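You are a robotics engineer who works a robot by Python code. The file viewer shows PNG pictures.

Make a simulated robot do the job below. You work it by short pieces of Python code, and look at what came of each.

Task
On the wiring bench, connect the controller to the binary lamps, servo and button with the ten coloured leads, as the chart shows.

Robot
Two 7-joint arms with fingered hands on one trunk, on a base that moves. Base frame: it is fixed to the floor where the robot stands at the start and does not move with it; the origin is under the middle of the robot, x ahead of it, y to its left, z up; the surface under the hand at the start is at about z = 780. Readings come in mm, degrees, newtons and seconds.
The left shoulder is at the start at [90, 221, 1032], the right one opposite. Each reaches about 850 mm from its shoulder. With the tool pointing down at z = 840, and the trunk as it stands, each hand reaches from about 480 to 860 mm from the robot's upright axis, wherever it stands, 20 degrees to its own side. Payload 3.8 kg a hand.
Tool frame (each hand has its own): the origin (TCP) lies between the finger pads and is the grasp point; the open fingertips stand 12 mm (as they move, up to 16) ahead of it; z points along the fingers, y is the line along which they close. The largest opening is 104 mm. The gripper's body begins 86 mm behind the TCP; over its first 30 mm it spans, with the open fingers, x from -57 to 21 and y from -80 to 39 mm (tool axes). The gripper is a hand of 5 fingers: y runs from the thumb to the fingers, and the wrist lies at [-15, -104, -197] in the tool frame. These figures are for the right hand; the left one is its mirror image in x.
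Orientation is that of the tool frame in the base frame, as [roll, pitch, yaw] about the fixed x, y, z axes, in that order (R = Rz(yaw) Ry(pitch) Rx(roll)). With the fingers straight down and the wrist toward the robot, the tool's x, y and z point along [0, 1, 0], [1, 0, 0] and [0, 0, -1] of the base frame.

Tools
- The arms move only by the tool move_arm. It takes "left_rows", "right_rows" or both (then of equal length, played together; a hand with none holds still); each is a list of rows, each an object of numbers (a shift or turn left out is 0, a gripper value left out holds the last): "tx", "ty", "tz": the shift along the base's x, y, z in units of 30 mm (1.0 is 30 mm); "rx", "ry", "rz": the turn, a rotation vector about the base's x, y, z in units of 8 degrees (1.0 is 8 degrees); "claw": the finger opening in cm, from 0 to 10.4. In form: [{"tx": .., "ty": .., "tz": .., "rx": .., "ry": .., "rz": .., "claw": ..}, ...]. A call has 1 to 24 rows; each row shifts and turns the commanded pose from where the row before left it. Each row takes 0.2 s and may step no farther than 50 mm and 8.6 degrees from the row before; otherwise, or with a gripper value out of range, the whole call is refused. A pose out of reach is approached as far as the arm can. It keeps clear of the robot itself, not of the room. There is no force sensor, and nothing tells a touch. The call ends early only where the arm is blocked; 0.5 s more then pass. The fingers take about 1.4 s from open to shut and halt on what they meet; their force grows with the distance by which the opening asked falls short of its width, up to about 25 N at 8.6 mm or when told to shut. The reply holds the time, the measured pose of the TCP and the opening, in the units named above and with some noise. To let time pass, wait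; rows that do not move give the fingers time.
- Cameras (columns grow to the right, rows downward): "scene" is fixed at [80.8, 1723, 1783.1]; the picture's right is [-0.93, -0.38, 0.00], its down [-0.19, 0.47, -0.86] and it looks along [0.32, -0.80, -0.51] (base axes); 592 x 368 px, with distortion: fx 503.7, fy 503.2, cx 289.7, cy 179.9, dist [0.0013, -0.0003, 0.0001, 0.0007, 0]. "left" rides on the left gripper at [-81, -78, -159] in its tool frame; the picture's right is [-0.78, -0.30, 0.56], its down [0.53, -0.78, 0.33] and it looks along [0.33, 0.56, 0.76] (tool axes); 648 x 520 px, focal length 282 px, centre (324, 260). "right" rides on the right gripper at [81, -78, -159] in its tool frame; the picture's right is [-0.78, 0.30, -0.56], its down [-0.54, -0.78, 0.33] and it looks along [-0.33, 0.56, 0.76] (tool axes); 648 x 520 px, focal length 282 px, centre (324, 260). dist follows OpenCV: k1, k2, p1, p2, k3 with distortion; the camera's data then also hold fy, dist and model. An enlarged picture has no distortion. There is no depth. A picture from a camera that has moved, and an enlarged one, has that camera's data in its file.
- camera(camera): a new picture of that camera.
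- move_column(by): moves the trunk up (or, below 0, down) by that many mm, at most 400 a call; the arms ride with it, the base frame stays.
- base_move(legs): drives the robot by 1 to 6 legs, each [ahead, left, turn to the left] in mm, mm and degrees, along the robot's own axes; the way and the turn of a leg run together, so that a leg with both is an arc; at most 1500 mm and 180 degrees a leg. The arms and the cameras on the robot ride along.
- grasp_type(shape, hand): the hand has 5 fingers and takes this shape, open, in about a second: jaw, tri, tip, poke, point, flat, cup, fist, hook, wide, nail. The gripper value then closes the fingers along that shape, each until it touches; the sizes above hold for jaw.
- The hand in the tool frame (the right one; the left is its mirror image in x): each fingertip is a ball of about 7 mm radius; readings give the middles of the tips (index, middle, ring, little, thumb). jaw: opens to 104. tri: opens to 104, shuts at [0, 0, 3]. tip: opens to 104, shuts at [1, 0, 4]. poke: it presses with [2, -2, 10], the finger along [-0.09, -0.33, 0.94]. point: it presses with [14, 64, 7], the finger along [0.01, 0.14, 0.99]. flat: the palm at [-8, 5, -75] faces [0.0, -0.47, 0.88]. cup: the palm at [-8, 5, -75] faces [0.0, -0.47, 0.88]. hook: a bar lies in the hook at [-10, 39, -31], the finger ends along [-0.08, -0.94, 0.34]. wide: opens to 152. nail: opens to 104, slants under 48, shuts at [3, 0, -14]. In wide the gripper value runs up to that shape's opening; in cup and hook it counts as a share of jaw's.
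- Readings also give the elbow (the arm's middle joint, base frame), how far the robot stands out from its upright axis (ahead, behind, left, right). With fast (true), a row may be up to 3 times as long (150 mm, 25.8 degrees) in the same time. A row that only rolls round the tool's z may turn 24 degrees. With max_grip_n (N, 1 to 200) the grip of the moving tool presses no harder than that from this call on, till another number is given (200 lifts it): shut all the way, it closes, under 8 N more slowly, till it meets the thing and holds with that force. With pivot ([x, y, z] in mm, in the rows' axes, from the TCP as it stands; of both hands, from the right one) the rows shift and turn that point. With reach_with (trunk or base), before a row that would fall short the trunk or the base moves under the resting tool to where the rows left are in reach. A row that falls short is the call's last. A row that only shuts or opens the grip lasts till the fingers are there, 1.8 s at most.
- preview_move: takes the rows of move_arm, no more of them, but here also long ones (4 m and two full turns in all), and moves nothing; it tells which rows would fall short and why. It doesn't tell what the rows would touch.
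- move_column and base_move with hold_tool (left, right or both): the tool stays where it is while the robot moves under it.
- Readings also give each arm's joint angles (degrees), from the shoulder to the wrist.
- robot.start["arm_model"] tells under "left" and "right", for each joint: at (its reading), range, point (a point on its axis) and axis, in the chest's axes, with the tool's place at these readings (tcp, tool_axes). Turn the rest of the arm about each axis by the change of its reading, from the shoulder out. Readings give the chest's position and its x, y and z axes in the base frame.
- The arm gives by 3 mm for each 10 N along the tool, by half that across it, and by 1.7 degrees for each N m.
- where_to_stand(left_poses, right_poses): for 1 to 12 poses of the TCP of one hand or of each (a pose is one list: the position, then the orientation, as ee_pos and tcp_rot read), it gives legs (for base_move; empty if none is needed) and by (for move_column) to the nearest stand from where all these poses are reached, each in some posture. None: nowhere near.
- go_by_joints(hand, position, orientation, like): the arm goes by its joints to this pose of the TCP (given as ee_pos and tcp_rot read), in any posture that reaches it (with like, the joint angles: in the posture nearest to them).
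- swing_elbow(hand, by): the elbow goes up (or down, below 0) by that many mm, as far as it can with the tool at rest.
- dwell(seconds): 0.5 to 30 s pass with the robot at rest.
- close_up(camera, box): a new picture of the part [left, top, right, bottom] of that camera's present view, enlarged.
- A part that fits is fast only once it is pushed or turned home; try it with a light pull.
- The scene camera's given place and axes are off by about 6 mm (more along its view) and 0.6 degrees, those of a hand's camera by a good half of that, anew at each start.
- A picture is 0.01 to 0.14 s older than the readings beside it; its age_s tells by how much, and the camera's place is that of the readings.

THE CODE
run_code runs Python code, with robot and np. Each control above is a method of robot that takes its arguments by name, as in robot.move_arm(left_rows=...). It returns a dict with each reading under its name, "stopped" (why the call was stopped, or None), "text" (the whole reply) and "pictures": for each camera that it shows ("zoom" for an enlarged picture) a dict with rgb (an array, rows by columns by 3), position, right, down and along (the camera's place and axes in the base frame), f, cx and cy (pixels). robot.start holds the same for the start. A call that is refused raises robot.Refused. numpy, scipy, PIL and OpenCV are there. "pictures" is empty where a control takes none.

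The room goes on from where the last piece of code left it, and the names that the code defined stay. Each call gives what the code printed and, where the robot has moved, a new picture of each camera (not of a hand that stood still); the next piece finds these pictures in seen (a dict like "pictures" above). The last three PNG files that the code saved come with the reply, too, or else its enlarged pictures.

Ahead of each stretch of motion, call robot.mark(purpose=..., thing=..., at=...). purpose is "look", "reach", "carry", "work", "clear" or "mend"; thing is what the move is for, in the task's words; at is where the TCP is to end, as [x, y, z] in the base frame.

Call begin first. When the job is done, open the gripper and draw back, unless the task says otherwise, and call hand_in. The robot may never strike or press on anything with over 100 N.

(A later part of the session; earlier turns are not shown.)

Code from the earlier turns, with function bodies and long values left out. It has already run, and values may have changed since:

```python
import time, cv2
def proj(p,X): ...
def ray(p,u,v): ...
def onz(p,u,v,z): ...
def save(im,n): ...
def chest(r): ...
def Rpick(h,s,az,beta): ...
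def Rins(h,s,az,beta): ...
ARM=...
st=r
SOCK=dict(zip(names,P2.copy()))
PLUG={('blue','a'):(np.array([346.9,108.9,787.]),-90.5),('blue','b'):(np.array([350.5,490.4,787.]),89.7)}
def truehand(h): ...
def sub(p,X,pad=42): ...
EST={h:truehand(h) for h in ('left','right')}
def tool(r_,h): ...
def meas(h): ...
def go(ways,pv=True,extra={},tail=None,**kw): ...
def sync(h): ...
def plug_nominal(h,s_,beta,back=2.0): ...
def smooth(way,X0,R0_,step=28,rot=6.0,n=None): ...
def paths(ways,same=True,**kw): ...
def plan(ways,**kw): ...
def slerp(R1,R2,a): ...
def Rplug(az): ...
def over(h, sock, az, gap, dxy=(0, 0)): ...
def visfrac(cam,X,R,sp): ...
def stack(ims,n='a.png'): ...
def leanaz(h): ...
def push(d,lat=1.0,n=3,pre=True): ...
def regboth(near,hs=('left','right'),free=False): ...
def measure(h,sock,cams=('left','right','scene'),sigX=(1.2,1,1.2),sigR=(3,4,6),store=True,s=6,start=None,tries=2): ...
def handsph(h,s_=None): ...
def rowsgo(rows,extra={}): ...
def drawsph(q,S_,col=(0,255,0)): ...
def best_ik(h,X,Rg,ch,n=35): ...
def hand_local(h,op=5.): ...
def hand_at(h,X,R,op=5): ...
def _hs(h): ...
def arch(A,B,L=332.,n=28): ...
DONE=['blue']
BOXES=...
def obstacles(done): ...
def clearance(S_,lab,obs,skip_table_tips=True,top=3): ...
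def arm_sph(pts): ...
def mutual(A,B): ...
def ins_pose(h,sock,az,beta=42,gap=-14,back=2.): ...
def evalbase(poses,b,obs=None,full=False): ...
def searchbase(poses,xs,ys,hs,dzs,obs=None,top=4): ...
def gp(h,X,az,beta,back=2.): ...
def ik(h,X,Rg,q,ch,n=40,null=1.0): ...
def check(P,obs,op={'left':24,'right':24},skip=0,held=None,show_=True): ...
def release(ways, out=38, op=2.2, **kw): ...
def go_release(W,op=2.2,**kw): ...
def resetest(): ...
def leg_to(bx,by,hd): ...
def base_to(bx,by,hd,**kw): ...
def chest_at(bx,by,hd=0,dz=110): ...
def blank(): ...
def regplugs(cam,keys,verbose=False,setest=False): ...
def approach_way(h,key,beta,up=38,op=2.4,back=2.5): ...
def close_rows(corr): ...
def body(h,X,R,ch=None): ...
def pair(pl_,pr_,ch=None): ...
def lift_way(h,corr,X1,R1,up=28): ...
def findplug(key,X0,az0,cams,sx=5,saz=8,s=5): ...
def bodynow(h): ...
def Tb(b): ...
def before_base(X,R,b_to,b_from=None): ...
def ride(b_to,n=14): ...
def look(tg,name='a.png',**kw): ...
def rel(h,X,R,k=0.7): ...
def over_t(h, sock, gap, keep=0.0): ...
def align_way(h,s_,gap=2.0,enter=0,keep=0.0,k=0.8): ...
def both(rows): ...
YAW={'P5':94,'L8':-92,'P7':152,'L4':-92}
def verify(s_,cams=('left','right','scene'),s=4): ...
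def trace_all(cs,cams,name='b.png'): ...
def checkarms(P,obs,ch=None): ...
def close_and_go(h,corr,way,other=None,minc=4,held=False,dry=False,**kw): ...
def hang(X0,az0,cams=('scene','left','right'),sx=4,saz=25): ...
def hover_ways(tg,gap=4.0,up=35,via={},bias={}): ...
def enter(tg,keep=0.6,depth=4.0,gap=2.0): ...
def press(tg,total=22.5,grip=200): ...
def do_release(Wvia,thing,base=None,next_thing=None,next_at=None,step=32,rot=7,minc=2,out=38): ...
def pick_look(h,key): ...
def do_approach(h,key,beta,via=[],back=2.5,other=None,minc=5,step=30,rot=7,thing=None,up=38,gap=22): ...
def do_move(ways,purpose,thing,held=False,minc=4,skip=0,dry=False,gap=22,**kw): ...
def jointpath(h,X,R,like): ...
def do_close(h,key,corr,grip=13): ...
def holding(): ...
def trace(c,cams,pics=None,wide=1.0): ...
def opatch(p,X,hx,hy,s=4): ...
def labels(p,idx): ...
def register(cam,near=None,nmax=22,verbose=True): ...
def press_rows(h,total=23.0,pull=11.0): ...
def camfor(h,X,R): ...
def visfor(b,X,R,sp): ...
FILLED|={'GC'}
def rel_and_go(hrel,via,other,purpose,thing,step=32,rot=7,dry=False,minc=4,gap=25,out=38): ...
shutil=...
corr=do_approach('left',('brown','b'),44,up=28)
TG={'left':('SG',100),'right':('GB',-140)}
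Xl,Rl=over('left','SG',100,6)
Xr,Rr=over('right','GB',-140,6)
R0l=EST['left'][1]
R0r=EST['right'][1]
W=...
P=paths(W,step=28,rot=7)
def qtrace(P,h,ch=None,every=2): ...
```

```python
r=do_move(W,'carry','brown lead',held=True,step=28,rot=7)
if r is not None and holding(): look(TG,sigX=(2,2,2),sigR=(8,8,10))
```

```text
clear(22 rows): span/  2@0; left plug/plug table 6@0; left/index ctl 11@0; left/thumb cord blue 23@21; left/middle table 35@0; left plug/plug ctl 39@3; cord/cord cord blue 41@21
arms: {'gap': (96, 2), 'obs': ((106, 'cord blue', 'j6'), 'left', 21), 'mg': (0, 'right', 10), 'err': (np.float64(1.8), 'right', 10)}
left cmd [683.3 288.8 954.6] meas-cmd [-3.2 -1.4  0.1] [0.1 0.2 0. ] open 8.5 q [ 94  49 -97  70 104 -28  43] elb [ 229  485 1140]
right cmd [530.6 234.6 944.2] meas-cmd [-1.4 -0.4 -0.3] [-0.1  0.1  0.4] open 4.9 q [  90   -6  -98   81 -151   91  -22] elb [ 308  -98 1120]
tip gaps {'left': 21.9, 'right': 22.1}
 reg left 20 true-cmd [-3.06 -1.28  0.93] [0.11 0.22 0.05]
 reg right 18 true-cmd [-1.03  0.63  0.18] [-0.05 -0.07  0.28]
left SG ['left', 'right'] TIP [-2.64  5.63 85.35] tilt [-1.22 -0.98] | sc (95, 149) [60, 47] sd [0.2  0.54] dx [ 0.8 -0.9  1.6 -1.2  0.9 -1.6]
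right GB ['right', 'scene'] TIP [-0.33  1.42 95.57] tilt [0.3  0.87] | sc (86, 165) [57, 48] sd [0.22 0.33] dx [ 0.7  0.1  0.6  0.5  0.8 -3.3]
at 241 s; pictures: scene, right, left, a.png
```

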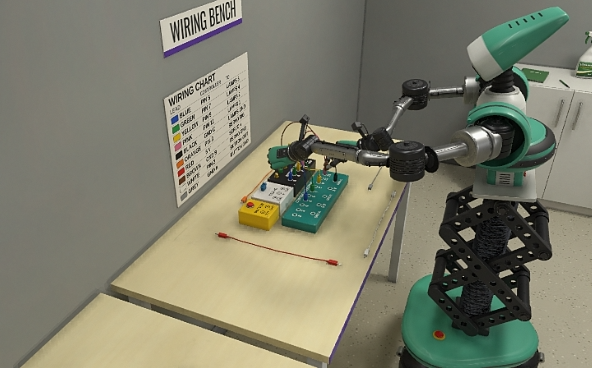

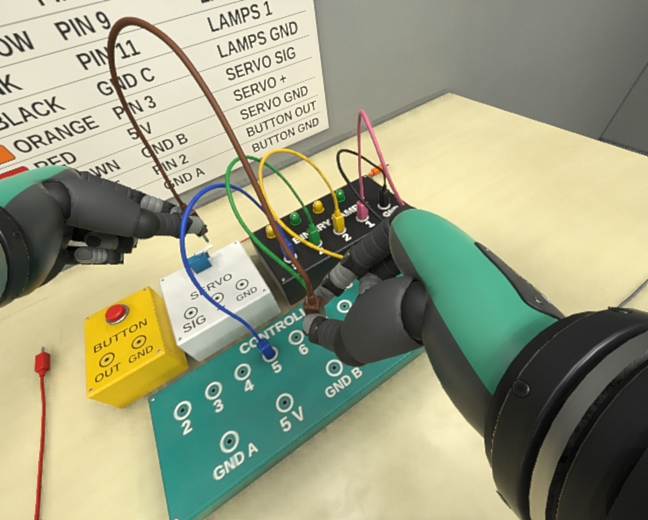

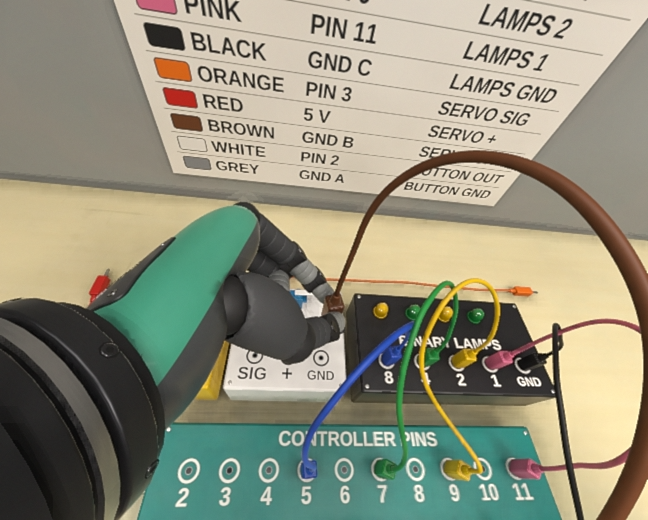

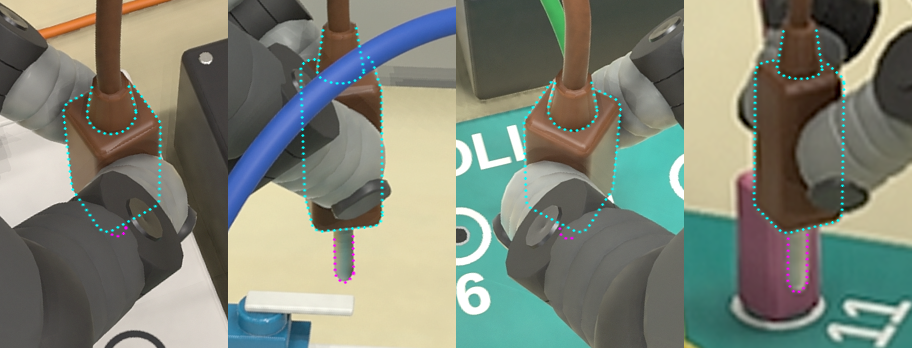

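```python
W={}
for h,(s_,az) in TG.items():
    X,R=over(h,s_,az,5.5); X=X-(truehand(h)[0]-EST[h][0])*0.6; W[h]=[(X+[0,0,30],R),(X+[0,0,8],R,None,2),(X,R,None,2)]
r=do_move(W,'carry','brown lead',held=True,minc=2,step=24,rot=7)
if r is not None and holding(): look(TG,sigX=(1.5,1.5,1.5),sigR=(6,6,8))
```

```text
clear(8 rows): cord/cord cord blue -2@7; left plug/plug srv 4@7; right plug/plug ctl 4@7; cord/cord cord green 21@7; left/thumb cord blue 24@0; left/index servo 27@6; right/thumb ctl 28@7
arms: {'gap': (85, 5), 'obs': ((62, 'cord blue', 'j6'), 'left', 7), 'mg': (9, 'right', 7), 'err': (np.float64(0.0), 'right', 7)}
NOT MOVED
at 241 s; pictures: none, as the robot has not moved
```

```python
r=do_move(W,'carry','brown lead',held=True,minc=-3,step=24,rot=7)
if r is not None and holding(): look(TG,sigX=(1.5,1.5,1.5),sigR=(6,6,8))
```

```text
clear(8 rows): cord/cord cord blue -2@7; left plug/plug srv 4@7; right plug/plug ctl 4@7; cord/cord cord green 21@7; left/thumb cord blue 24@0; left/index servo 27@6; right/thumb ctl 28@7
arms: {'gap': (85, 5), 'obs': ((62, 'cord blue', 'j6'), 'left', 7), 'mg': (9, 'right', 7), 'err': (np.float64(0.0), 'right', 7)}
left cmd [684.1 282.1 875.2] meas-cmd [-1.5 -0.5 -0.1] [0.2 0.1 0.1] open 8.5 q [ 84  44 -94  63 109 -21  31] elb [ 238  467 1103]
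right cmd [530.4 234.1 854.3] meas-cmd [-0.1  0.   0.3] [ 0.1 -0.   0.2] open 3.9 q [  79  -11 -101   70 -160   88  -19] elb [ 285  -77 1064]
tip gaps {'left': 21.9, 'right': 21.9}
 reg left 13 true-cmd [-1.06 -1.78  0.16] [0.13 0.11 0.09]
 reg right 18 true-cmd [0.11 0.54 0.35] [ 0.09 -0.07  0.12]
left SG ['left', 'right'] TIP [ 0.66 -0.81  5.31] tilt [-0.12  0.29] | sc (114, 147) [60, 61] sd [0.19 0.38] dx [-0.1  0.  -0.2  0.  -0.2 -0.4]
right GB ['right', 'scene'] TIP [0.96 0.91 5.62] tilt [-0.17  0.99] | sc (96, 165) [55, 53] sd [0.19 0.39] dx [0.4 0.  0.1 0.9 0.4 1.1]
at 243 s; pictures: scene, right, left, a.png
```

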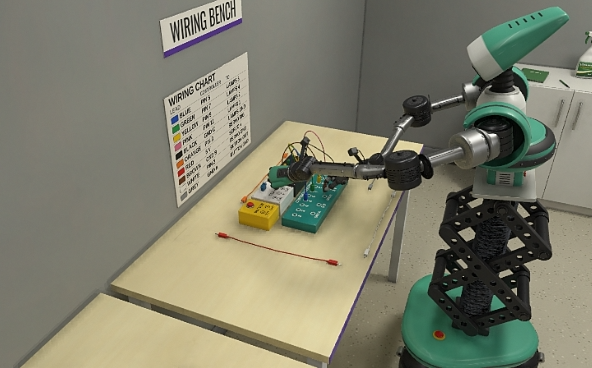

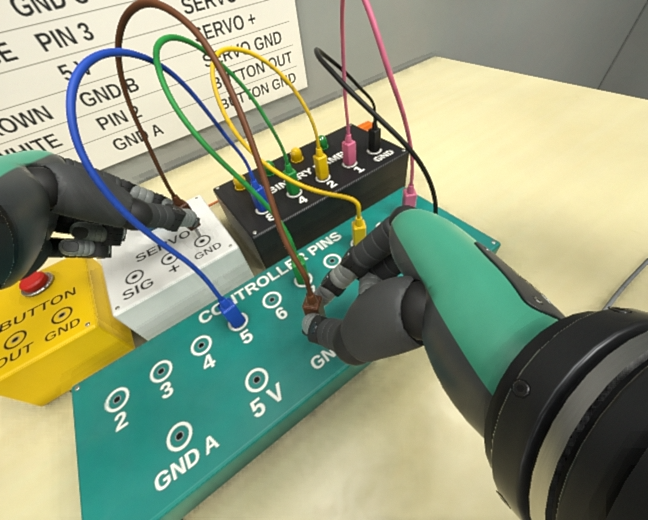

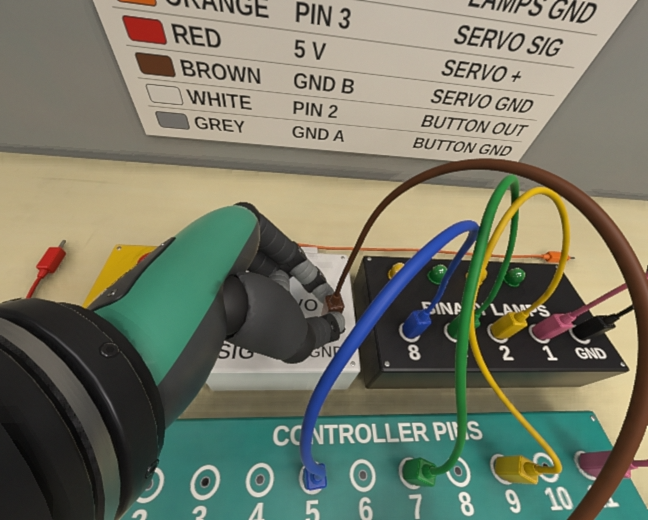

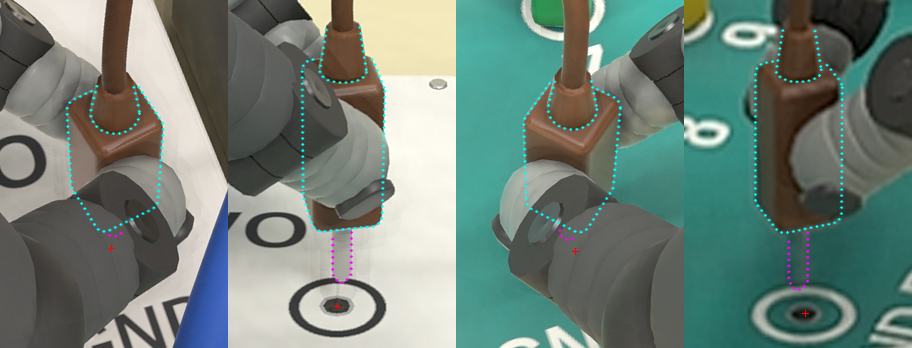

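```python
t_=robot.preview_move(right_rows=[{'tz':-4/30}]*8,left_rows=[{'tz':-4/30}]*8)['text']; print([l for l in t_.split('\n') if 'short' in l or 'reach' in l])
enter(TG,keep=0.5,depth=3.5)
```

```text
['every row is in reach']
left cmd [683.3 282.8 866.4] meas-cmd [-1.4 -1.   1.1] [0.4 0.1 0.2] open 8.5 q [ 83  44 -94  62 110 -21  30] elb [ 236  466 1100]
right cmd [529.4 233.5 845.2] meas-cmd [-0.3  0.6  0.9] [ 0.2 -0.2 -0. ] open 3.9 q [  78  -11 -102   69 -160   88  -18] elb [ 286  -73 1062]
 reg left 13 true-cmd [-1.01 -1.39  1.16] [0.29 0.13 0.11]
 reg right 18 true-cmd [-0.49  0.12  0.71] [ 0.1  -0.17  0.11]
left SG ['left', 'right'] TIP [-0.09  0.03 -2.35] tilt [-0.17 -0.08] | sc (112, 149) [59, 61] sd [0.19 0.36] dx [ 0.1 -0.  -0.2 -0.2  0.4 -0. ]
right GB ['right', 'scene'] TIP [ 0.24 -0.22 -2.84] tilt [1.26 0.76] | sc (100, 163) [49, 60] sd [0.19 0.36] dx [ 0.1  0.1 -0.2 -0.6  1.1  1.5]
at 245 s; pictures: scene, right, left, a.png
```

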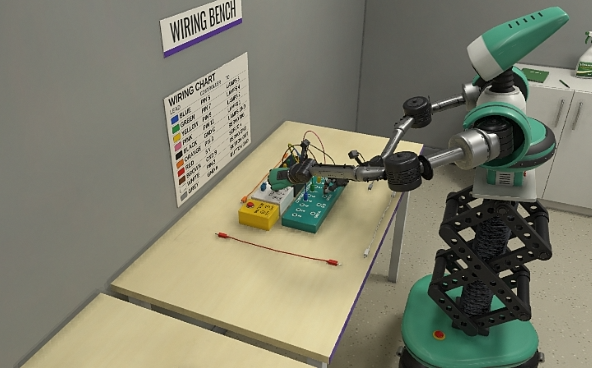

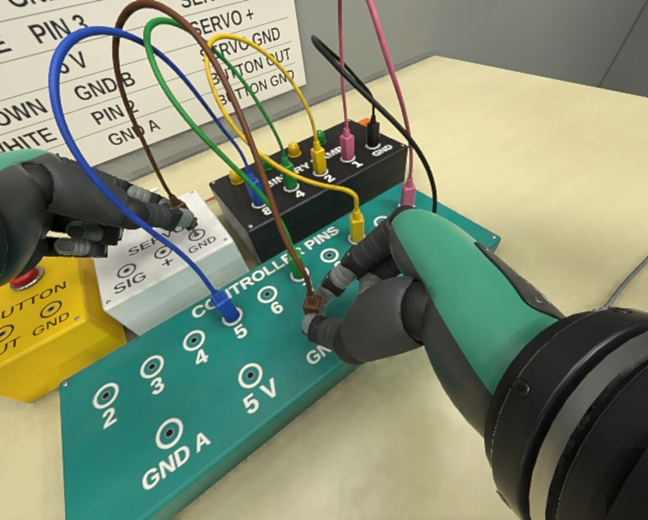

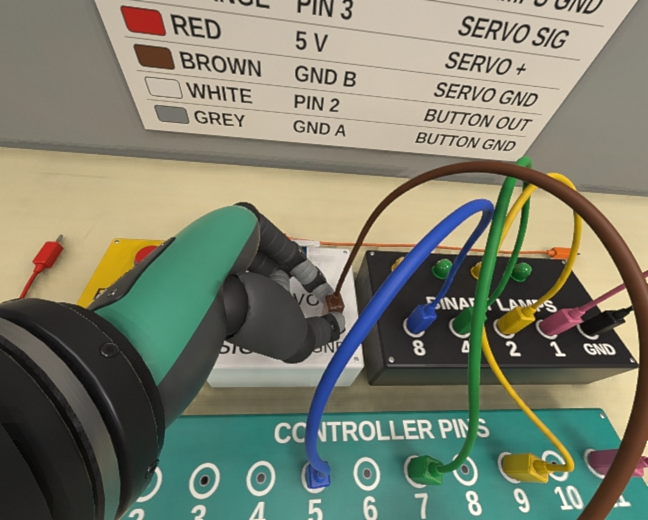

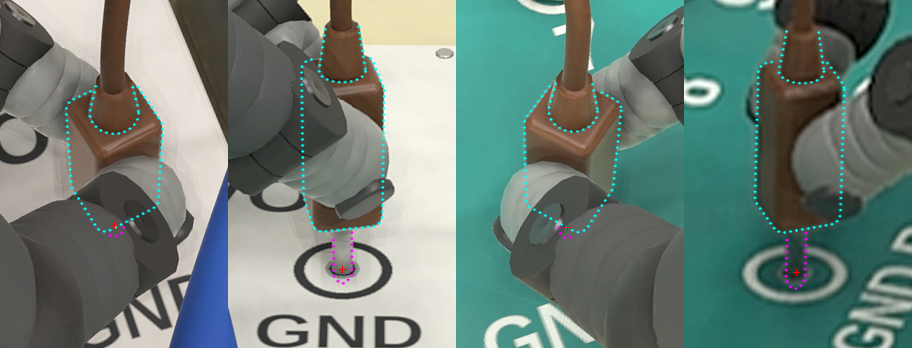

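```python
press(TG)
```

```text
left cmd [683.3 282.8 854.5] meas-cmd [-1.7 -0.7  1.4] [0.3 0.2 0. ] open 6.5 q [ 81  43 -92  60 110 -20  28] elb [ 238  464 1092]
right cmd [529.8 233.8 833.1] meas-cmd [0.1 0.3 0.5] [ 0.1 -0.1  0.1] open 3.7 q [  76  -12 -102   67 -163   87  -19] elb [ 281  -72 1052]
 reg left 15 true-cmd [-1.21 -1.3   0.87] [0.27 0.22 0.1 ]
 reg right 16 true-cmd [0.5  0.54 1.1 ] [ 0.15 -0.2   0.15]
left SG ['left', 'right'] TIP [ -0.1   -0.12 -14.05] tilt [-0.25 -0.94] | sc (101, 149) [54, 58] sd [0.25 0.43] dx [-0.1 -0.3 -0.5 -0.1  0.8  1.1]
right GB ['right', 'scene'] TIP [ -0.19   0.14 -14.62] tilt [-1.66  1.38] | sc (91, 166) [55, 46] sd [0.19 0.37] dx [-0.7  0.3  0.1  2.3 -2.  -1.8]
at 247 s; pictures: scene, right, left, a.png
```

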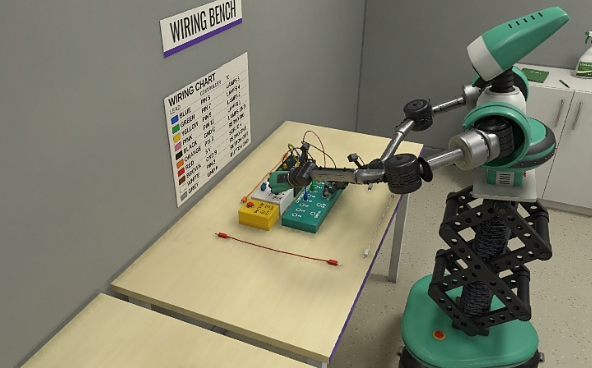

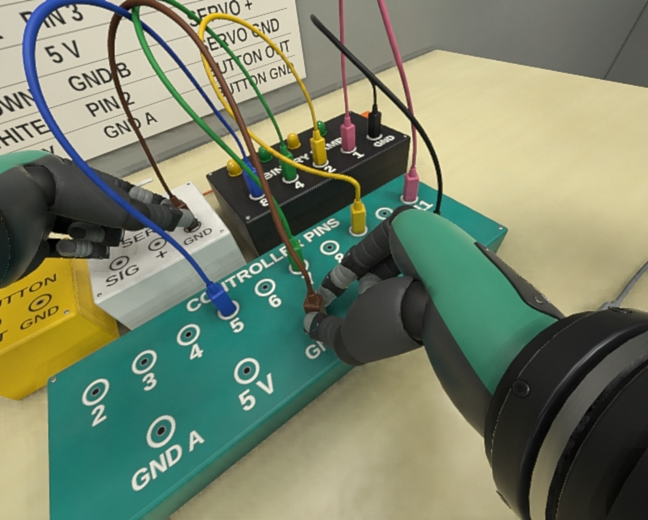

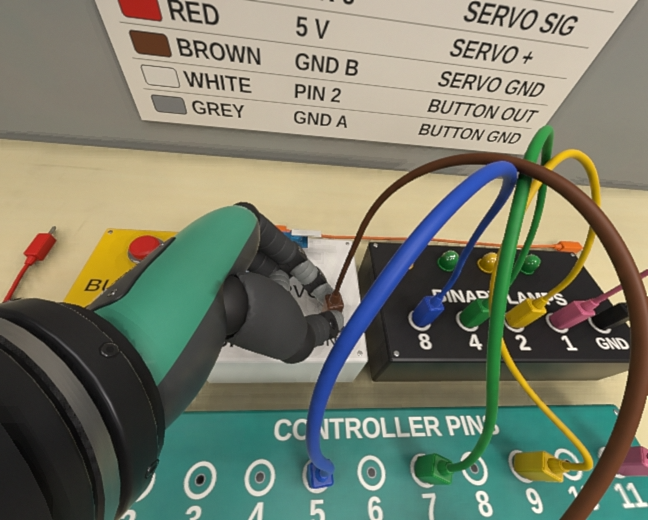

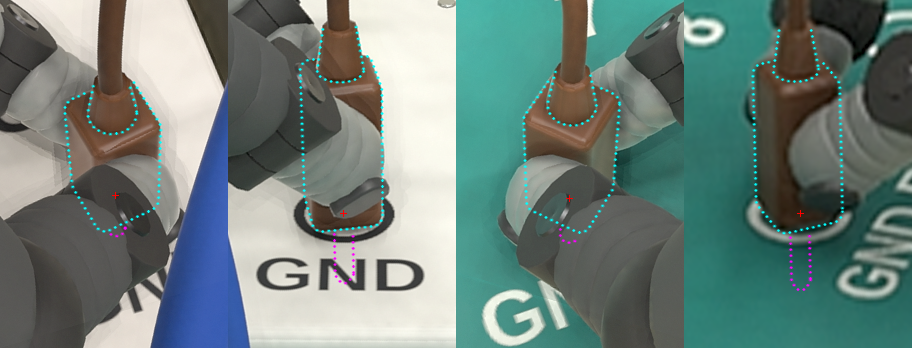

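```python
DONE.append('brown'); FILLED|={'SG','GB'}; YAW.update(SG=100,GB=-140)
obs=obstacles(DONE)
for az in (60,75,90,105):
    X,R=ins_pose('left','S+',az,44); print('S+',az,clearance(*hand_at('left',X,R,22),obs))
for az in (-140,-160,180,160,140):
    X,R=ins_pose('right','5V',az,44); print('5V',az,clearance(*hand_at('right',X,R,22),obs), [round(mutual(hand_at('right',X,R,22)[0],hand_at('left',*ins_pose('left','S+',a,44),22)[0])) for a in (75,90,105)])
Xn,azn=PLUG[('red','n')]
print('right near'); res=searchbase([gp('right',Xn,azn,47)],[0,40,70],[500,600,700,800,900],[-40,-25,-10,5],[110],obs,top=10)
print('left near'); res=searchbase([gp('left',Xn,azn,47)],[0,40,70],[200,300,400,500],[-5,10,25,40],[110],obs,top=6)
blank()
```

```text
S+ 60 [(6, 'servo', 'middle'), (8, 'srv', 'index'), (17, 'plug SG', 'index')]
S+ 75 [(8, 'srv', 'index'), (11, 'servo', 'index'), (15, 'btn', 'little')]
S+ 90 [(8, 'srv', 'index'), (11, 'btn', 'little'), (17, 'servo', 'index')]
S+ 105 [(8, 'srv', 'index'), (11, 'btn', 'little'), (21, 'plug SG', 'thumb')]
5V -140 [(4, 'cord brown', 'index'), (8, 'ctl', 'index'), (8, 'plug GB', 'middle')] [110, 104, 84]
5V -160 [(8, 'ctl', 'index'), (13, 'plug GB', 'index'), (15, 'cord brown', 'index')] [116, 99, 52]
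5V 180 [(8, 'ctl', 'index'), (18, 'plug GB', 'index'), (24, 'cord brown', 'index')] [102, 63, 18]
5V 160 [(8, 'ctl', 'index'), (25, 'plug GB', 'index'), (33, 'cord brown', 'index')] [70, 29, -14]
5V 140 [(8, 'ctl', 'index'), (33, 'plug GB', 'index'), (36, 'plug P5', 'thumb')] [35, -3, -37]
right near
   (13, (70, 700, 5, 110), [(13, 107)])
   (12, (40, 700, 5, 110), [(12, 107)])
   (12, (70, 600, 5, 110), [(12, 107)])
   (11, (40, 800, 5, 110), [(11, 107)])
   (11, (40, 900, -10, 110), [(11, 107)])
   (11, (70, 800, -10, 110), [(11, 107)])
   (11, (70, 800, 5, 110), [(11, 107)])
   (11, (70, 900, -10, 110), [(11, 107)])
   (10, (0, 700, 5, 110), [(10, 107)])
   (10, (0, 800, 5, 110), [(10, 107)])
left near
   (14, (70, 400, -5, 110), [(14, 74)])
   (13, (70, 500, -5, 110), [(13, 74)])
   (12, (40, 400, -5, 110), [(12, 74)])
   (11, (40, 300, -5, 110), [(11, 74)])
   (11, (70, 200, 10, 110), [(11, 74)])
   (11, (70, 300, -5, 110), [(11, 74)])
at 247 s; pictures: a.png
```

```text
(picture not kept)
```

```python
pk=[gp('right',Xn,azn,47),gp('left',[725,535,786.9],10,44)]
insp=[('left',*ins_pose('left','S+',90,44,-22)),('left',*ins_pose('left','S+',90,44,60)),('right',*ins_pose('right','5V',-170,47,-22)),('right',*ins_pose('right','5V',-170,47,70))]
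print('picks'); res=searchbase(pk,[0,35,70],[450,500,550,600,650],[0,10,20,30],[110],obs,top=8)
print('ins'); res=searchbase(insp,[-40,0,35,70],[250,350,450,550],[-20,-10,0,10],[110],obs,top=12)
blank()
```

```text
picks
   (14, (70, 500, 20, 110), [(14, 107), (14, 100)])
   (14, (70, 600, 10, 110), [(14, 107), (21, 100)])
   (12, (70, 550, 10, 110), [(12, 107), (28, 100)])
   (12, (70, 650, 0, 110), [(12, 107), (28, 100)])
   (11, (70, 450, 20, 110), [(11, 107), (21, 100)])
   (11, (70, 600, 0, 110), [(11, 107), (38, 100)])
   (10, (35, 650, 0, 110), [(10, 107), (21, 100)])
   (10, (70, 650, 10, 110), [(14, 107), (10, 100)])
ins
   (21, (-40, 350, -10, 110), [(54, 101), (58, 129), (21, 110), (23, 187)])
   (21, (0, 350, -10, 110), [(60, 101), (63, 129), (21, 110), (22, 187)])
   (20, (0, 350, 0, 110), [(43, 101), (47, 129), (20, 110), (20, 187)])
   (19, (-40, 450, -20, 110), [(57, 101), (60, 129), (19, 110), (26, 187)])
   (19, (-40, 450, -10, 110), [(38, 101), (43, 129), (19, 110), (25, 187)])
   (19, (0, 450, -20, 110), [(62, 101), (59, 129), (19, 110), (26, 187)])
   (19, (35, 350, -10, 110), [(59, 101), (53, 129), (19, 110), (20, 187)])
   (18, (0, 450, -10, 110), [(45, 101), (49, 129), (18, 110), (23, 187)])
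   (18, (35, 450, -20, 110), [(57, 101), (50, 129), (18, 110), (25, 187)])
   (18, (70, 450, -20, 110), [(48, 101), (42, 129), (18, 110), (23, 187)])
   (17, (0, 450, 0, 110), [(26, 101), (31, 129), (17, 110), (20, 187)])
   (17, (35, 350, 0, 110), [(49, 101), (52, 129), (17, 110), (19, 187)])
at 247 s; pictures: a.png
```

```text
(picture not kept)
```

```python
res=searchbase(pk+insp,[50,75],[460,500,540],[-10,-5,0,5,10],[110],obs,top=8)
for b in [(70,550,10,110),(70,520,0,110)]:
    print(b)
    for X in ([440,420,890.],[480,400,900.],[430,470,890.]):
        for nm,R in [('ins-170',Rins('right',-1,-170,47)),('ins-150',Rins('right',-1,-150,47)),('half',slerp(Rpick('right',-1,181,47),Rins('right',-1,-170,47),0.5))]:
            p=('right',np.array(X),R); o=evalbase([p],b,obs,full=True); print('  ',X,nm,o if o is None else (o[0][0],o[0][1],o[0][2]))
blank()
```

```text
(4, (50, 540, 0, 110), [(4, 107), (45, 100), (18, 101), (22, 129), (4, 110), (8, 187)])
   (3, (50, 500, 5, 110), [(3, 107), (33, 100), (17, 101), (22, 129), (7, 110), (6, 187)])
   (3, (75, 540, -5, 110), [(3, 107), (56, 100), (30, 101), (33, 129), (4, 110), (7, 187)])
   (2, (50, 460, 10, 110), [(2, 107), (22, 100), (16, 101), (21, 129), (11, 110), (6, 187)])
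   (2, (75, 460, 10, 110), [(5, 107), (27, 100), (22, 101), (25, 129), (9, 110), (2, 185)])
   (2, (75, 500, 0, 110), [(2, 107), (54, 100), (30, 101), (33, 129), (9, 110), (6, 187)])
   (2, (75, 500, 5, 110), [(6, 107), (46, 100), (22, 101), (25, 129), (7, 110), (2, 187)])
   (2, (75, 540, 0, 110), [(7, 107), (48, 100), (22, 101), (25, 129), (2, 110), (3, 187)])
(70, 550, 10, 110)
   [440, 420, 890.0] ins-170 None
   [440, 420, 890.0] ins-150 None
   [440, 420, 890.0] half (13, 240, array([ 123,   37, -127,  131,  -89,   97,    2]))
   [480, 400, 900.0] ins-170 None
   [480, 400, 900.0] ins-150 None
   [480, 400, 900.0] half (17, 223, array([ 124,   42, -128,  126,  -91,   98,   -7]))
   [430, 470, 890.0] ins-170 (4, 177, array([ 115,    8, -132,  140, -112,  109,   59]))
   [430, 470, 890.0] ins-150 None
   [430, 470, 890.0] half (18, 251, array([ 124,   25, -125,  126,  -81,   93,    6]))
(70, 520, 0, 110)
   [440, 420, 890.0] ins-170 (7, 176, array([ 114,    8, -130,  137, -121,  108,   48]))
   [440, 420, 890.0] ins-150 None
   [440, 420, 890.0] half (23, 245, array([ 123,   17, -124,  119,  -82,   92,   -3]))
   [480, 400, 900.0] ins-170 (8, 185, array([ 118,   16, -133,  136, -126,  103,   39]))
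   [480, 400, 900.0] ins-150 None
   [480, 400, 900.0] half (22, 223, array([ 123,   21, -124,  114,  -85,   93,  -10]))
   [430, 470, 890.0] ins-170 (14, 177, array([ 121,   -7, -128,  130, -107,  100,   52]))
   [430, 470, 890.0] ins-150 (3, 179, array([ 105,   15, -127,  141, -145,  112,   28]))
   [430, 470, 890.0] half (24, 251, array([ 123,    7, -121,  113,  -77,   91,    0]))
at 247 s; pictures: a.png
```

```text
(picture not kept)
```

```python
print([l for l in robot.start['text'].split('\n') if 'stand' in l.lower()][:4])
print({k:v for k,v in st.items() if 'out' in k or 'stand' in k})
p=robot.camera(camera='scene')['pictures']['scene']
z=robot.close_up(camera='scene',box=[280,200,592,368])['pictures']['zoom']
im=z['rgb'].copy(); b0=st['robot x, y, heading']
for r_,col in ((250,(255,0,0)),(300,(0,0,255))):
    for zz in (200,):
        a=np.linspace(0,2*np.pi,80); Q=np.c_[b0[0]+r_*np.cos(a),b0[1]+r_*np.sin(a),np.full(80,zz)]
        for u,v in proj(z,Q): cv2.circle(im,(int(u),int(v)),1,col,-1)
for X in ([292,800,780],[292,800,600],[292,-365,780],[292,-365,400],[292,-365,0],[330,-330,0]):
    u,v=proj(z,np.array([X],float))[0]; cv2.circle(im,(int(u),int(v)),3,(255,0,255),-1)
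save(im,'a.png')
```

```text
['stands out: [503.0, 330.0, 566.0, 326.0]']
{"left joints allow a turn about the tool's z of": [0.0, 0.0], "right joints allow a turn about the tool's z of": [210.0, -50.0], 'stands out': [743.0, 377.0, 461.0, 345.0]}
at 247 s; pictures: a.png
```

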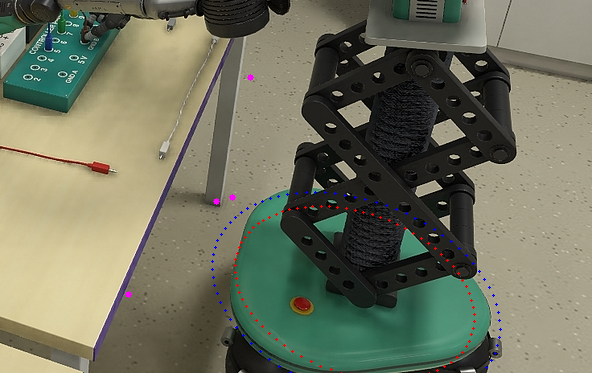

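```python
z=robot.close_up(camera='scene',box=[385,285,560,368])['pictures']['zoom']; print(z['rgb'].shape)
im=cv2.resize(z['rgb'],None,fx=2,fy=2,interpolation=cv2.INTER_CUBIC); save(im,'a.png')
z2=robot.close_up(camera='scene',box=[290,320,400,368])['pictures']['zoom']; save(cv2.resize(z2['rgb'],None,fx=1.5,fy=1.5),'b.png')
```

```text
(373, 592, 3)
at 247 s; pictures: a.png, b.png
```

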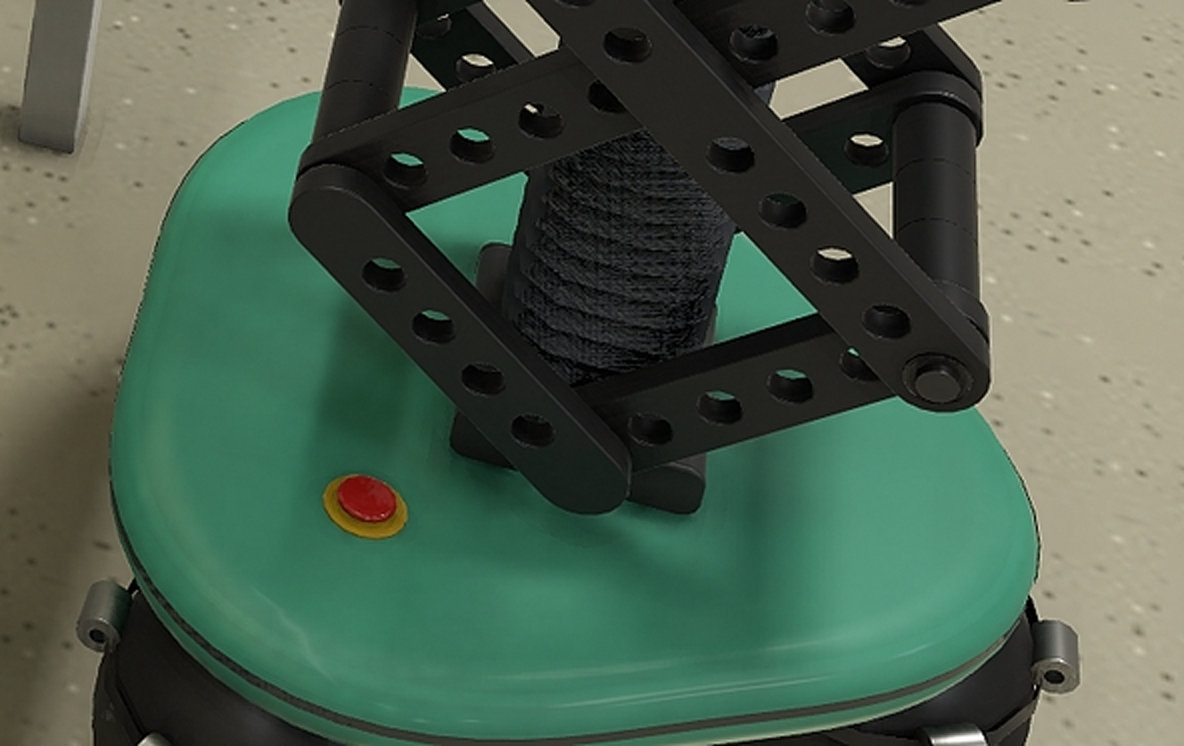

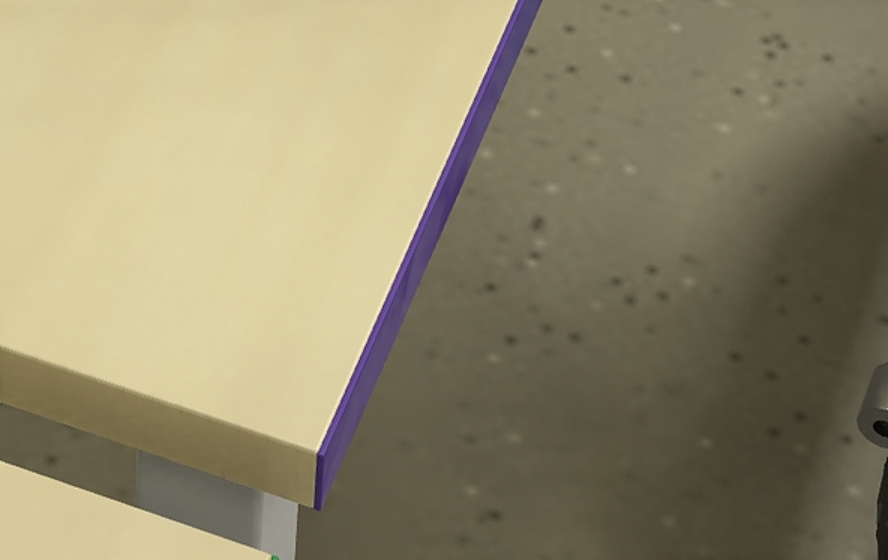

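```python
for zz in (150,200,250):
    print(zz,[ (onz(z,u/2,v/2,zz)[:2]-b0[:2]).round().tolist() for u,v in [(320,92),(190,170),(150,280),(112,450),(140,580),(300,700),(560,740),(900,700),(1040,560),(980,410)]])
    print('   rollers',[ (onz(z,u/2,v/2,zz)[:2]-b0[:2]).round().tolist() for u,v in [(80,620),(1080,655)]])
print('right leg foot',[onz(z,u/2,v/2,0).round() for u,v in [(20,145),(72,153),(82,130)]])
print('table corner',onz(z2,318/1.5,452/1.5,780.8).round())
for u,v in [(140,460),(258,500),(297,520)]:
    d=ray(z2,u/1.5,v/1.5)
    print([ (z2['position']+d*(yy-z2['position'][1])/d[1]).round() for yy in (790,770)])
blank()
```

```text
150 [[175.0, -327.0], [247.0, -210.0], [252.0, -93.0], [246.0, 66.0], [209.0, 163.0], [106.0, 216.0], [-37.0, 189.0], [-217.0, 85.0], [-295.0, -58.0], [-261.0, -176.0]]
   rollers [[237.0, 207.0], [-315.0, 10.0]]
200 [[173.0, -266.0], [242.0, -153.0], [248.0, -39.0], [242.0, 115.0], [206.0, 209.0], [106.0, 261.0], [-32.0, 234.0], [-207.0, 134.0], [-282.0, -5.0], [-250.0, -120.0]]
   rollers [[233.0, 252.0], [-302.0, 61.0]]
250 [[171.0, -205.0], [238.0, -95.0], [243.0, 15.0], [237.0, 164.0], [203.0, 255.0], [106.0, 305.0], [-28.0, 279.0], [-197.0, 182.0], [-270.0, 48.0], [-239.0, -63.0]]
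   rollers [[229.0, 296.0], [-289.0, 112.0]]
right leg foot [array([ 355., -307.,    0.]), array([ 317., -313.,    0.]), array([ 315., -342.,    0.])]
table corner [308. 904. 781.]
[array([405., 790., 608.]), array([412., 770., 582.])]
[array([361., 790., 607.]), array([367., 770., 582.])]
[array([346., 790., 603.]), array([352., 770., 578.])]
at 247 s; pictures: a.png
```

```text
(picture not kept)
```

```python
Xf,azf=PLUG[('red','f')]
Rh=slerp(Rpick('right',-1,181,47),Rins('right',-1,-170,47),0.5)
for b in [(70,530,12,110),(70,550,8,110),(70,510,16,110),(70,570,5,110)]:
    ch=chest_at(*b); print(b)
    for p in [gp('right',Xn,azn,47),('right',np.array([480,470,890.]),Rh),('right',np.array([440,470,890.]),Rh),gp('left',Xf,azf,44),gp('left',[745,545,787],8,44)]:
        o=evalbase([p],b,obs,full=True); print('  ',p[0],p[1].round(),o if o is None else (o[0][0],o[0][1],o[0][2]))
    pair(gp('left',Xf,azf,44)[1:],(np.array([480,470,890.]),Rh),ch)
    pair(gp('left',[745,545,787],8,44)[1:],(np.array([440,470,890.]),Rh),ch)
blank()
```

```text
(70, 530, 12, 110)
   right [406. 550. 791.] (12, 107, array([  97,    2, -128,   73,  -53,  103,  -32]))
   right [480. 470. 890.] (21, 245, array([ 122,   25, -125,  116,  -82,   94,   -1]))
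   right [440. 470. 890.] (21, 251, array([ 123,   24, -125,  123,  -79,   93,    6]))
   left [779. 554. 791.] (12, 100, array([  80,  -11, -113,   21,  -19,   25,   49]))
   left [740. 544. 791.] (19, 100, array([  92,   -2, -128,   54,   44,   -1,    7]))
pair: gap 66 L [  80  -10 -111   21  -22   25   50] 13 R [ 122   25 -125  116  -82   94   -1] 21
pair: gap 76 L [  92   -2 -128   54   45   -1    6] 19 R [ 123   24 -125  123  -79   93    6] 21
(70, 550, 8, 110)
   right [406. 550. 791.] (11, 107, array([  97,    0, -128,   72,  -54,  104,  -35]))
   right [480. 470. 890.] (21, 251, array([ 122,   23, -125,  116,  -83,   94,   -4]))
   right [440. 470. 890.] (21, 251, array([ 124,   23, -125,  123,  -81,   93,    3]))
   left [779. 554. 791.] (21, 100, array([  83,   -2, -113,   35,  -27,   17,   59]))
   left [740. 544. 791.] (22, 100, array([  92,    3, -125,   58,   27,   -6,   22]))
pair: gap 90 L [  82   -2 -110   35  -32   17   61] 21 R [ 122   23 -125  116  -83   94   -4] 21
pair: gap 89 L [  91    3 -124   58   32   -6   16] 23 R [ 124   23 -125  123  -81   93    3] 21
(70, 510, 16, 110)
   right [406. 550. 791.] (13, 107, array([  97,    4, -127,   73,  -52,  102,  -30]))
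   right [480. 470. 890.] (20, 238, array([ 122,   26, -126,  117,  -80,   95,    2]))
   right [440. 470. 890.] (21, 245, array([ 123,   25, -125,  123,  -78,   93,    9]))
   left [779. 554. 791.] None
   left [740. 544. 791.] (23, 100, array([  80,    0, -103,   48,  -86,   13,  109]))
no ik True False
pair: gap 84 L [ 78   0 -99  48 -90  15 109] 23 R [ 123   25 -125  123  -78   93    9] 21
(70, 570, 5, 110)
   right [406. 550. 791.] (11, 107, array([  97,   -1, -129,   73,  -56,  104,  -36]))
   right [480. 470. 890.] (21, 251, array([ 122,   24, -125,  116,  -85,   94,   -6]))
   right [440. 470. 890.] (21, 251, array([ 124,   23, -125,  123,  -83,   93,    1]))
   left [779. 554. 791.] (24, 100, array([  85,    1, -116,   40,  -27,   12,   63]))
   left [740. 544. 791.] (30, 100, array([  88,    7, -116,   61,   36,  -11,    5]))
pair: gap 100 L [  84    2 -113   40  -34   13   67] 25 R [ 122   24 -125  116  -85   94   -6] 21
pair: gap 89 L [  85    9 -110   61   42  -13   -7] 32 R [ 124   23 -125  123  -83   93    1] 21
at 247 s; pictures: a.png
```

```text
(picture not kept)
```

```python
BOXES['table']=([290,-365,700],[1100,1500,780.8])
B=(70,555,7)
_,Xg,Rg=gp('right',Xn,azn,47); Xr,Rr=before_base(Xg+[0,10,95],Rg,B)
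Rlf=gp('left',Xf,azf,44)[2]; Xl,Rl=before_base([650,880,930],slerp(Rins('left',-1,97,44),Rlf,0.6),B)
print(Xr,Xl)
via={'right':[(np.array([450,180,905.]),slerp(EST['right'][1],Rr,0.25)),(Xr,Rr)],'left':[(np.array([660,385,935.]),slerp(EST['left'][1],Rl,0.15)),(Xl,Rl)]}
rel_and_go(['left','right'],via,{},'clear','brown lead',dry=True)
W=release(via); P=paths(W,step=32,rot=7); qtrace(P,'right'); qtrace(P,'left',every=4)
blank()
```

```text
[304.88  23.1  885.93] [582.31 315.06 930.  ]
clear(18 rows): left/index cord blue -8@16; left/thumb plug SG 11@1; right/thumb plug GB 12@1; left/thumb cord brown 14@1; right/thumb cord brown 16@1; left/index servo 24@1; right/thumb ctl 24@1
arms: {'gap': (92, 0), 'obs': ((63, 'cord blue', 'j6'), 'left', 0), 'mg': (9, 'right', 17), 'err': (np.float64(0.0), 'right', 17)}
19 []
NOT MOVED
0 [  85  -13 -111   69 -151   85  -12] 10 0.0 [ 290.  -67. 1087.]
2 [  92  -11 -114   78 -144   88   -8] 12 0.0 [ 299.  -76. 1121.]
4 [  97   -8 -108   83 -130   94  -12] 15 0.0 [ 305.  -89. 1146.]
6 [ 104   -7 -107   85 -111   97  -14] 16 0.0 [ 305.  -94. 1183.]
8 [ 110   -6 -110   85  -93   96  -17] 17 0.0 [ 303.  -99. 1209.]
10 [ 113   -5 -114   83  -78   96  -22] 18 0.0 [ 301. -105. 1223.]
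12 [ 114   -4 -119   82  -65   98  -26] 17 0.0 [ 301. -112. 1229.]
14 [ 114   -3 -123   81  -54  101  -31] 14 0.0 [ 303. -119. 1227.]
16 [ 113   -1 -128   80  -45  105  -35] 10 0.0 [ 306. -129. 1217.]
17 [ 112   -1 -130   80  -43  106  -36] 9 0.0 [ 307. -132. 1215.]
0 [ 74  43 -79  60 101 -26  28] 58 0.0 [ 231.  463. 1071.]
4 [ 66  49 -57  63  96 -39  17] 61 0.0 [ 205.  486. 1063.]
8 [ 59  51 -42  67  97 -47  -9] 65 0.0 [ 186.  496. 1052.]
12 [ 53  52 -37  77  97 -49 -31] 66 0.0 [ 170.  502. 1040.]
16 [ 50  54 -36  86  98 -51 -51] 58 0.0 [ 156.  510. 1038.]
17 [ 50  55 -36  87  98 -51 -54] 57 0.0 [ 155.  511. 1039.]
at 247 s; pictures: scene, a.png
```

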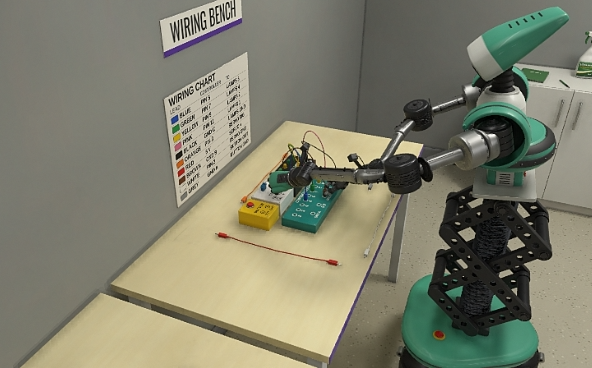

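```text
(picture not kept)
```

```python
Xr,Rr=before_base(Xg+[10,30,105],slerp(Rh,Rg,0.5),B)
Xl,Rl=before_base([670,985,930],slerp(Rins('left',-1,97,44),Rlf,0.5),B); print(Xr,Xl)
via={'right':[(np.array([450,180,905.]),slerp(EST['right'][1],Rr,0.3)),(Xr,Rr)],'left':[(np.array([660,375,925.]),slerp(EST['left'][1],Rl,0.2)),(Xl,Rl)]}
r=rel_and_go(['left','right'],via,{},'clear','brown lead')
if r is not None:
    o=check(ride(B),obstacles(DONE))
    ims=[verify(s_) for s_ in ('GB','SG','GC')]; save(np.hstack(ims),'a.png')
    trace_all(['brown','blue'],('left','scene'),'b.png')
```

```text
[316.99  41.9  895.93] [613.53 417.29 930.  ]
clear(15 rows): left/thumb plug SG 12@1; right/thumb plug GB 12@1; left/thumb cord brown 14@1; right/thumb cord brown 16@1; left/index servo 24@1; right/thumb ctl 24@1; right/index cord black 59@4
arms: {'gap': (92, 0), 'obs': ((64, 'cord blue', 'j6'), 'left', 0), 'mg': (10, 'right', 0), 'err': (np.float64(0.0), 'right', 14)}
16 []
left cmd [613.5 417.3 930. ] meas-cmd [-0.6 -1.2  0.3] [ 0.3 -0.1  0.1] open 22.5 q [ 74  59 -65  62 128 -52 -66] elb [ 178  518 1095]
right cmd [317.   41.9 895.9] meas-cmd [ 0.8 -1.  -0.1] [-0.1 -0.3  0. ] open 25.3 q [ 100    9 -104   93  -72  114   -8] elb [ 312 -178 1163]
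clear(14 rows): right/camera cord brown 75@3; left/thumb btn 89@1; left/index cord blue 96@0; left/thumb ctl 97@0; right/index table 99@0; left/index table 99@1; right/camera cord blue 103@5
GB ['left', 'scene'] tip [ -0.7   1.2 -14.9] tilt [-0.6  1.4] yaw -142 (100, 241)
SG ['left'] tip [ -0.3   0.4 -15.6] tilt [-0.5 -0.2] yaw 101 (83, 117)
GC ['left', 'scene'] tip [ -0.    0.2 -16.3] tilt [0.8 1. ] yaw 126 (97, 233)
brown cost 9 top [640. 237. 991.]
blue cost 12 top [635. 269. 997.]
at 252 s; pictures: scene, right, left, a.png, b.png
```

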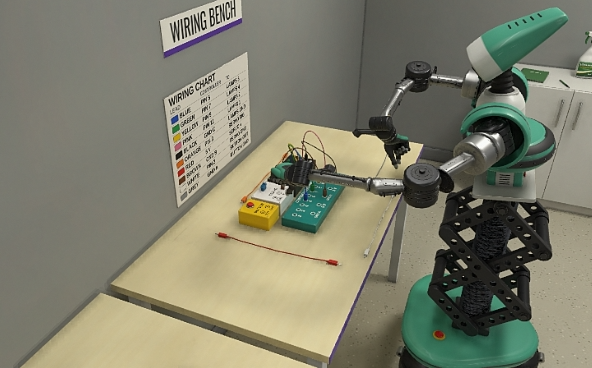

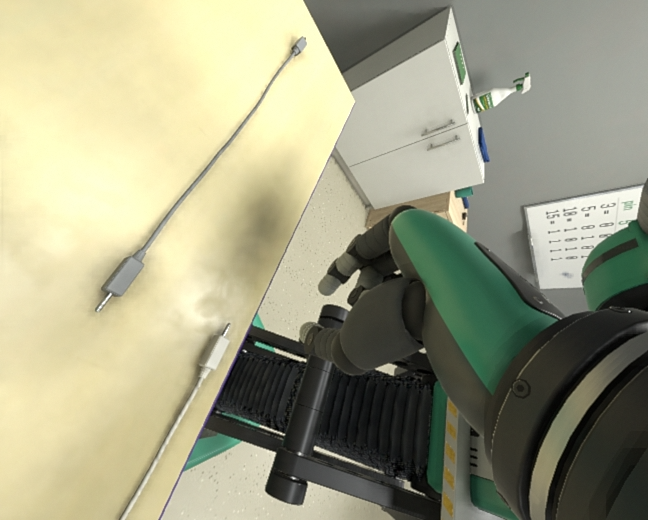

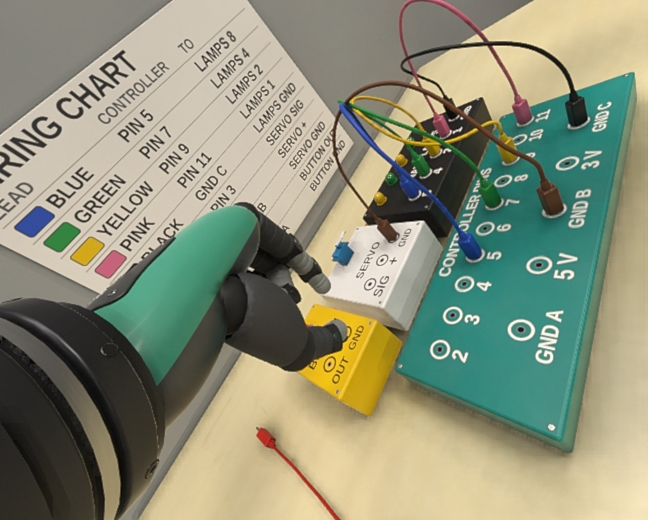

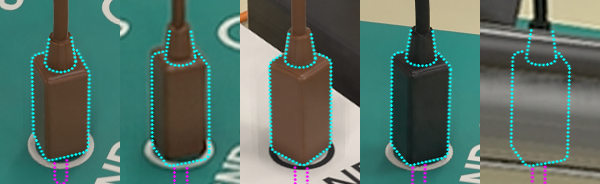

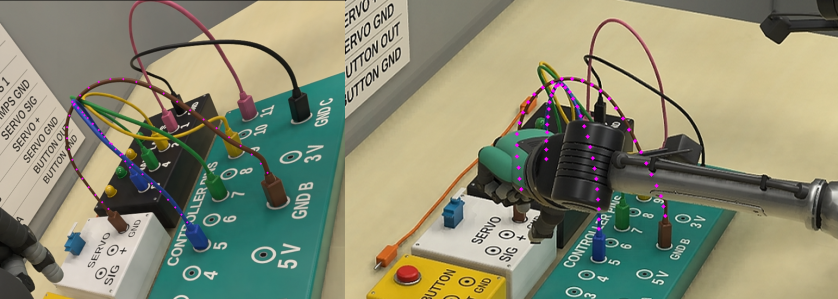

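```python
robot.mark(purpose='reach',thing='red lead plug',at=Xg.tolist())
base_to(*B)
ims=[findplug(k,*PLUG[k],('left','right','scene'),sx=3,saz=3) for k in (('red','n'),('red','f'))]
save(np.hstack(ims),'a.png')
```

```text
base [70.1, 560.7, 6.6] L [669. 990. 928.] R [418. 586. 895.] t 254.8
('red', 'n') ['right', 'scene'] [401.16 551.19 787.93] -178.8 sc (173, 236) [103, 75] dx [-1.  -1.5  0.1 -0.5  0.4  1.6]
('red', 'f') ['left', 'scene'] [778.52 558.6  787.24] -1.1 sc (114, 258) [106, 14] dx [-0.3  4.4 -4.8  2.   0.7  6.8]
at 255 s; pictures: scene, right, left, a.png
```

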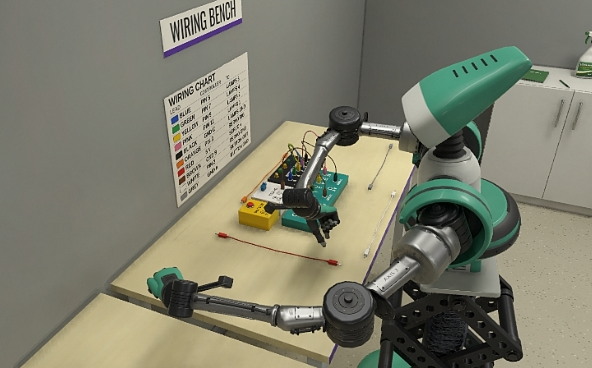

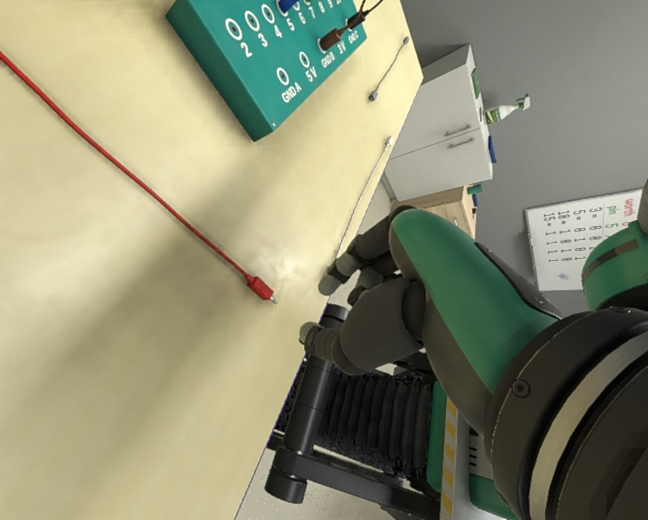

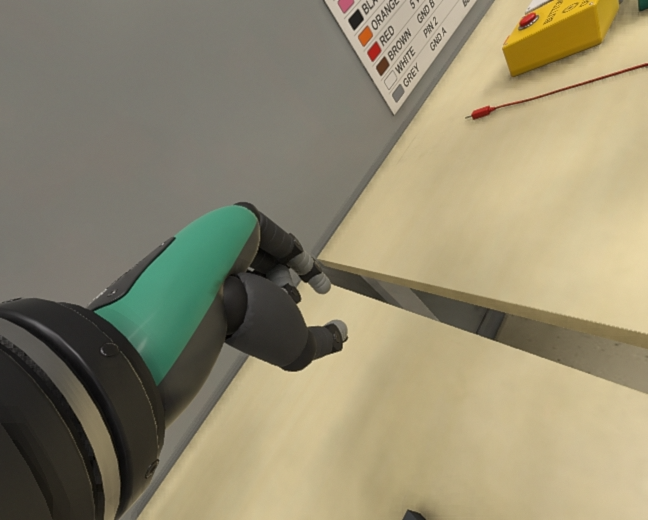

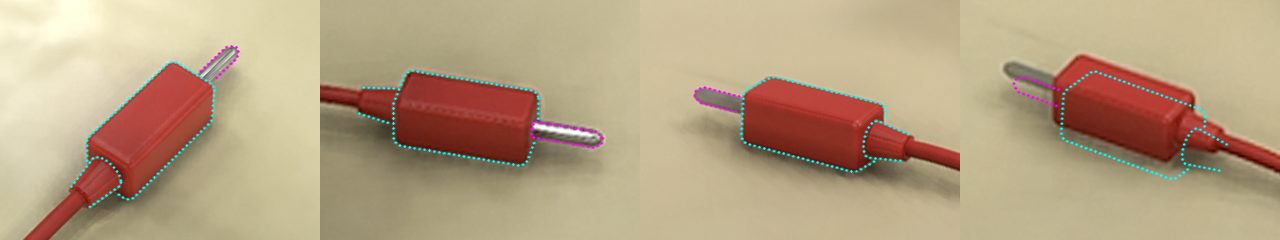

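```python
PLUG[('red','f')]=(Xf,azf)
regboth(SOCK['GA'],hs=('right',))
im=findplug(('red','n'),Xn,azn,('right','scene'),sx=2,saz=3); save(im,'a.png')
aw=approach_way('right',('red','n'),47)
do_move({'right':aw},'reach','x',dry=True,step=30,rot=7)
```

```text
reg right 15 true-cmd [ 0.49 -0.12  0.55] [-0.03  0.03 -0.06]
('red', 'n') ['right', 'scene'] [401.23 549.59 786.74] -179.0 sc (171, 236) [97, 78] dx [ 0.2  0.1  0.  -0.3  0.   1. ]
clear(8 rows): right/middle table 29@7; right/index ctl 100@7; right/camera btn 166@6; hands/  263@0
arms: {'gap': (254, 0), 'obs': ((108, 'table', 'j6'), 'right', 7), 'mg': (11, 'right', 0), 'err': (np.float64(0.0), 'right', 7)}
[]
at 255 s; pictures: scene, a.png
```

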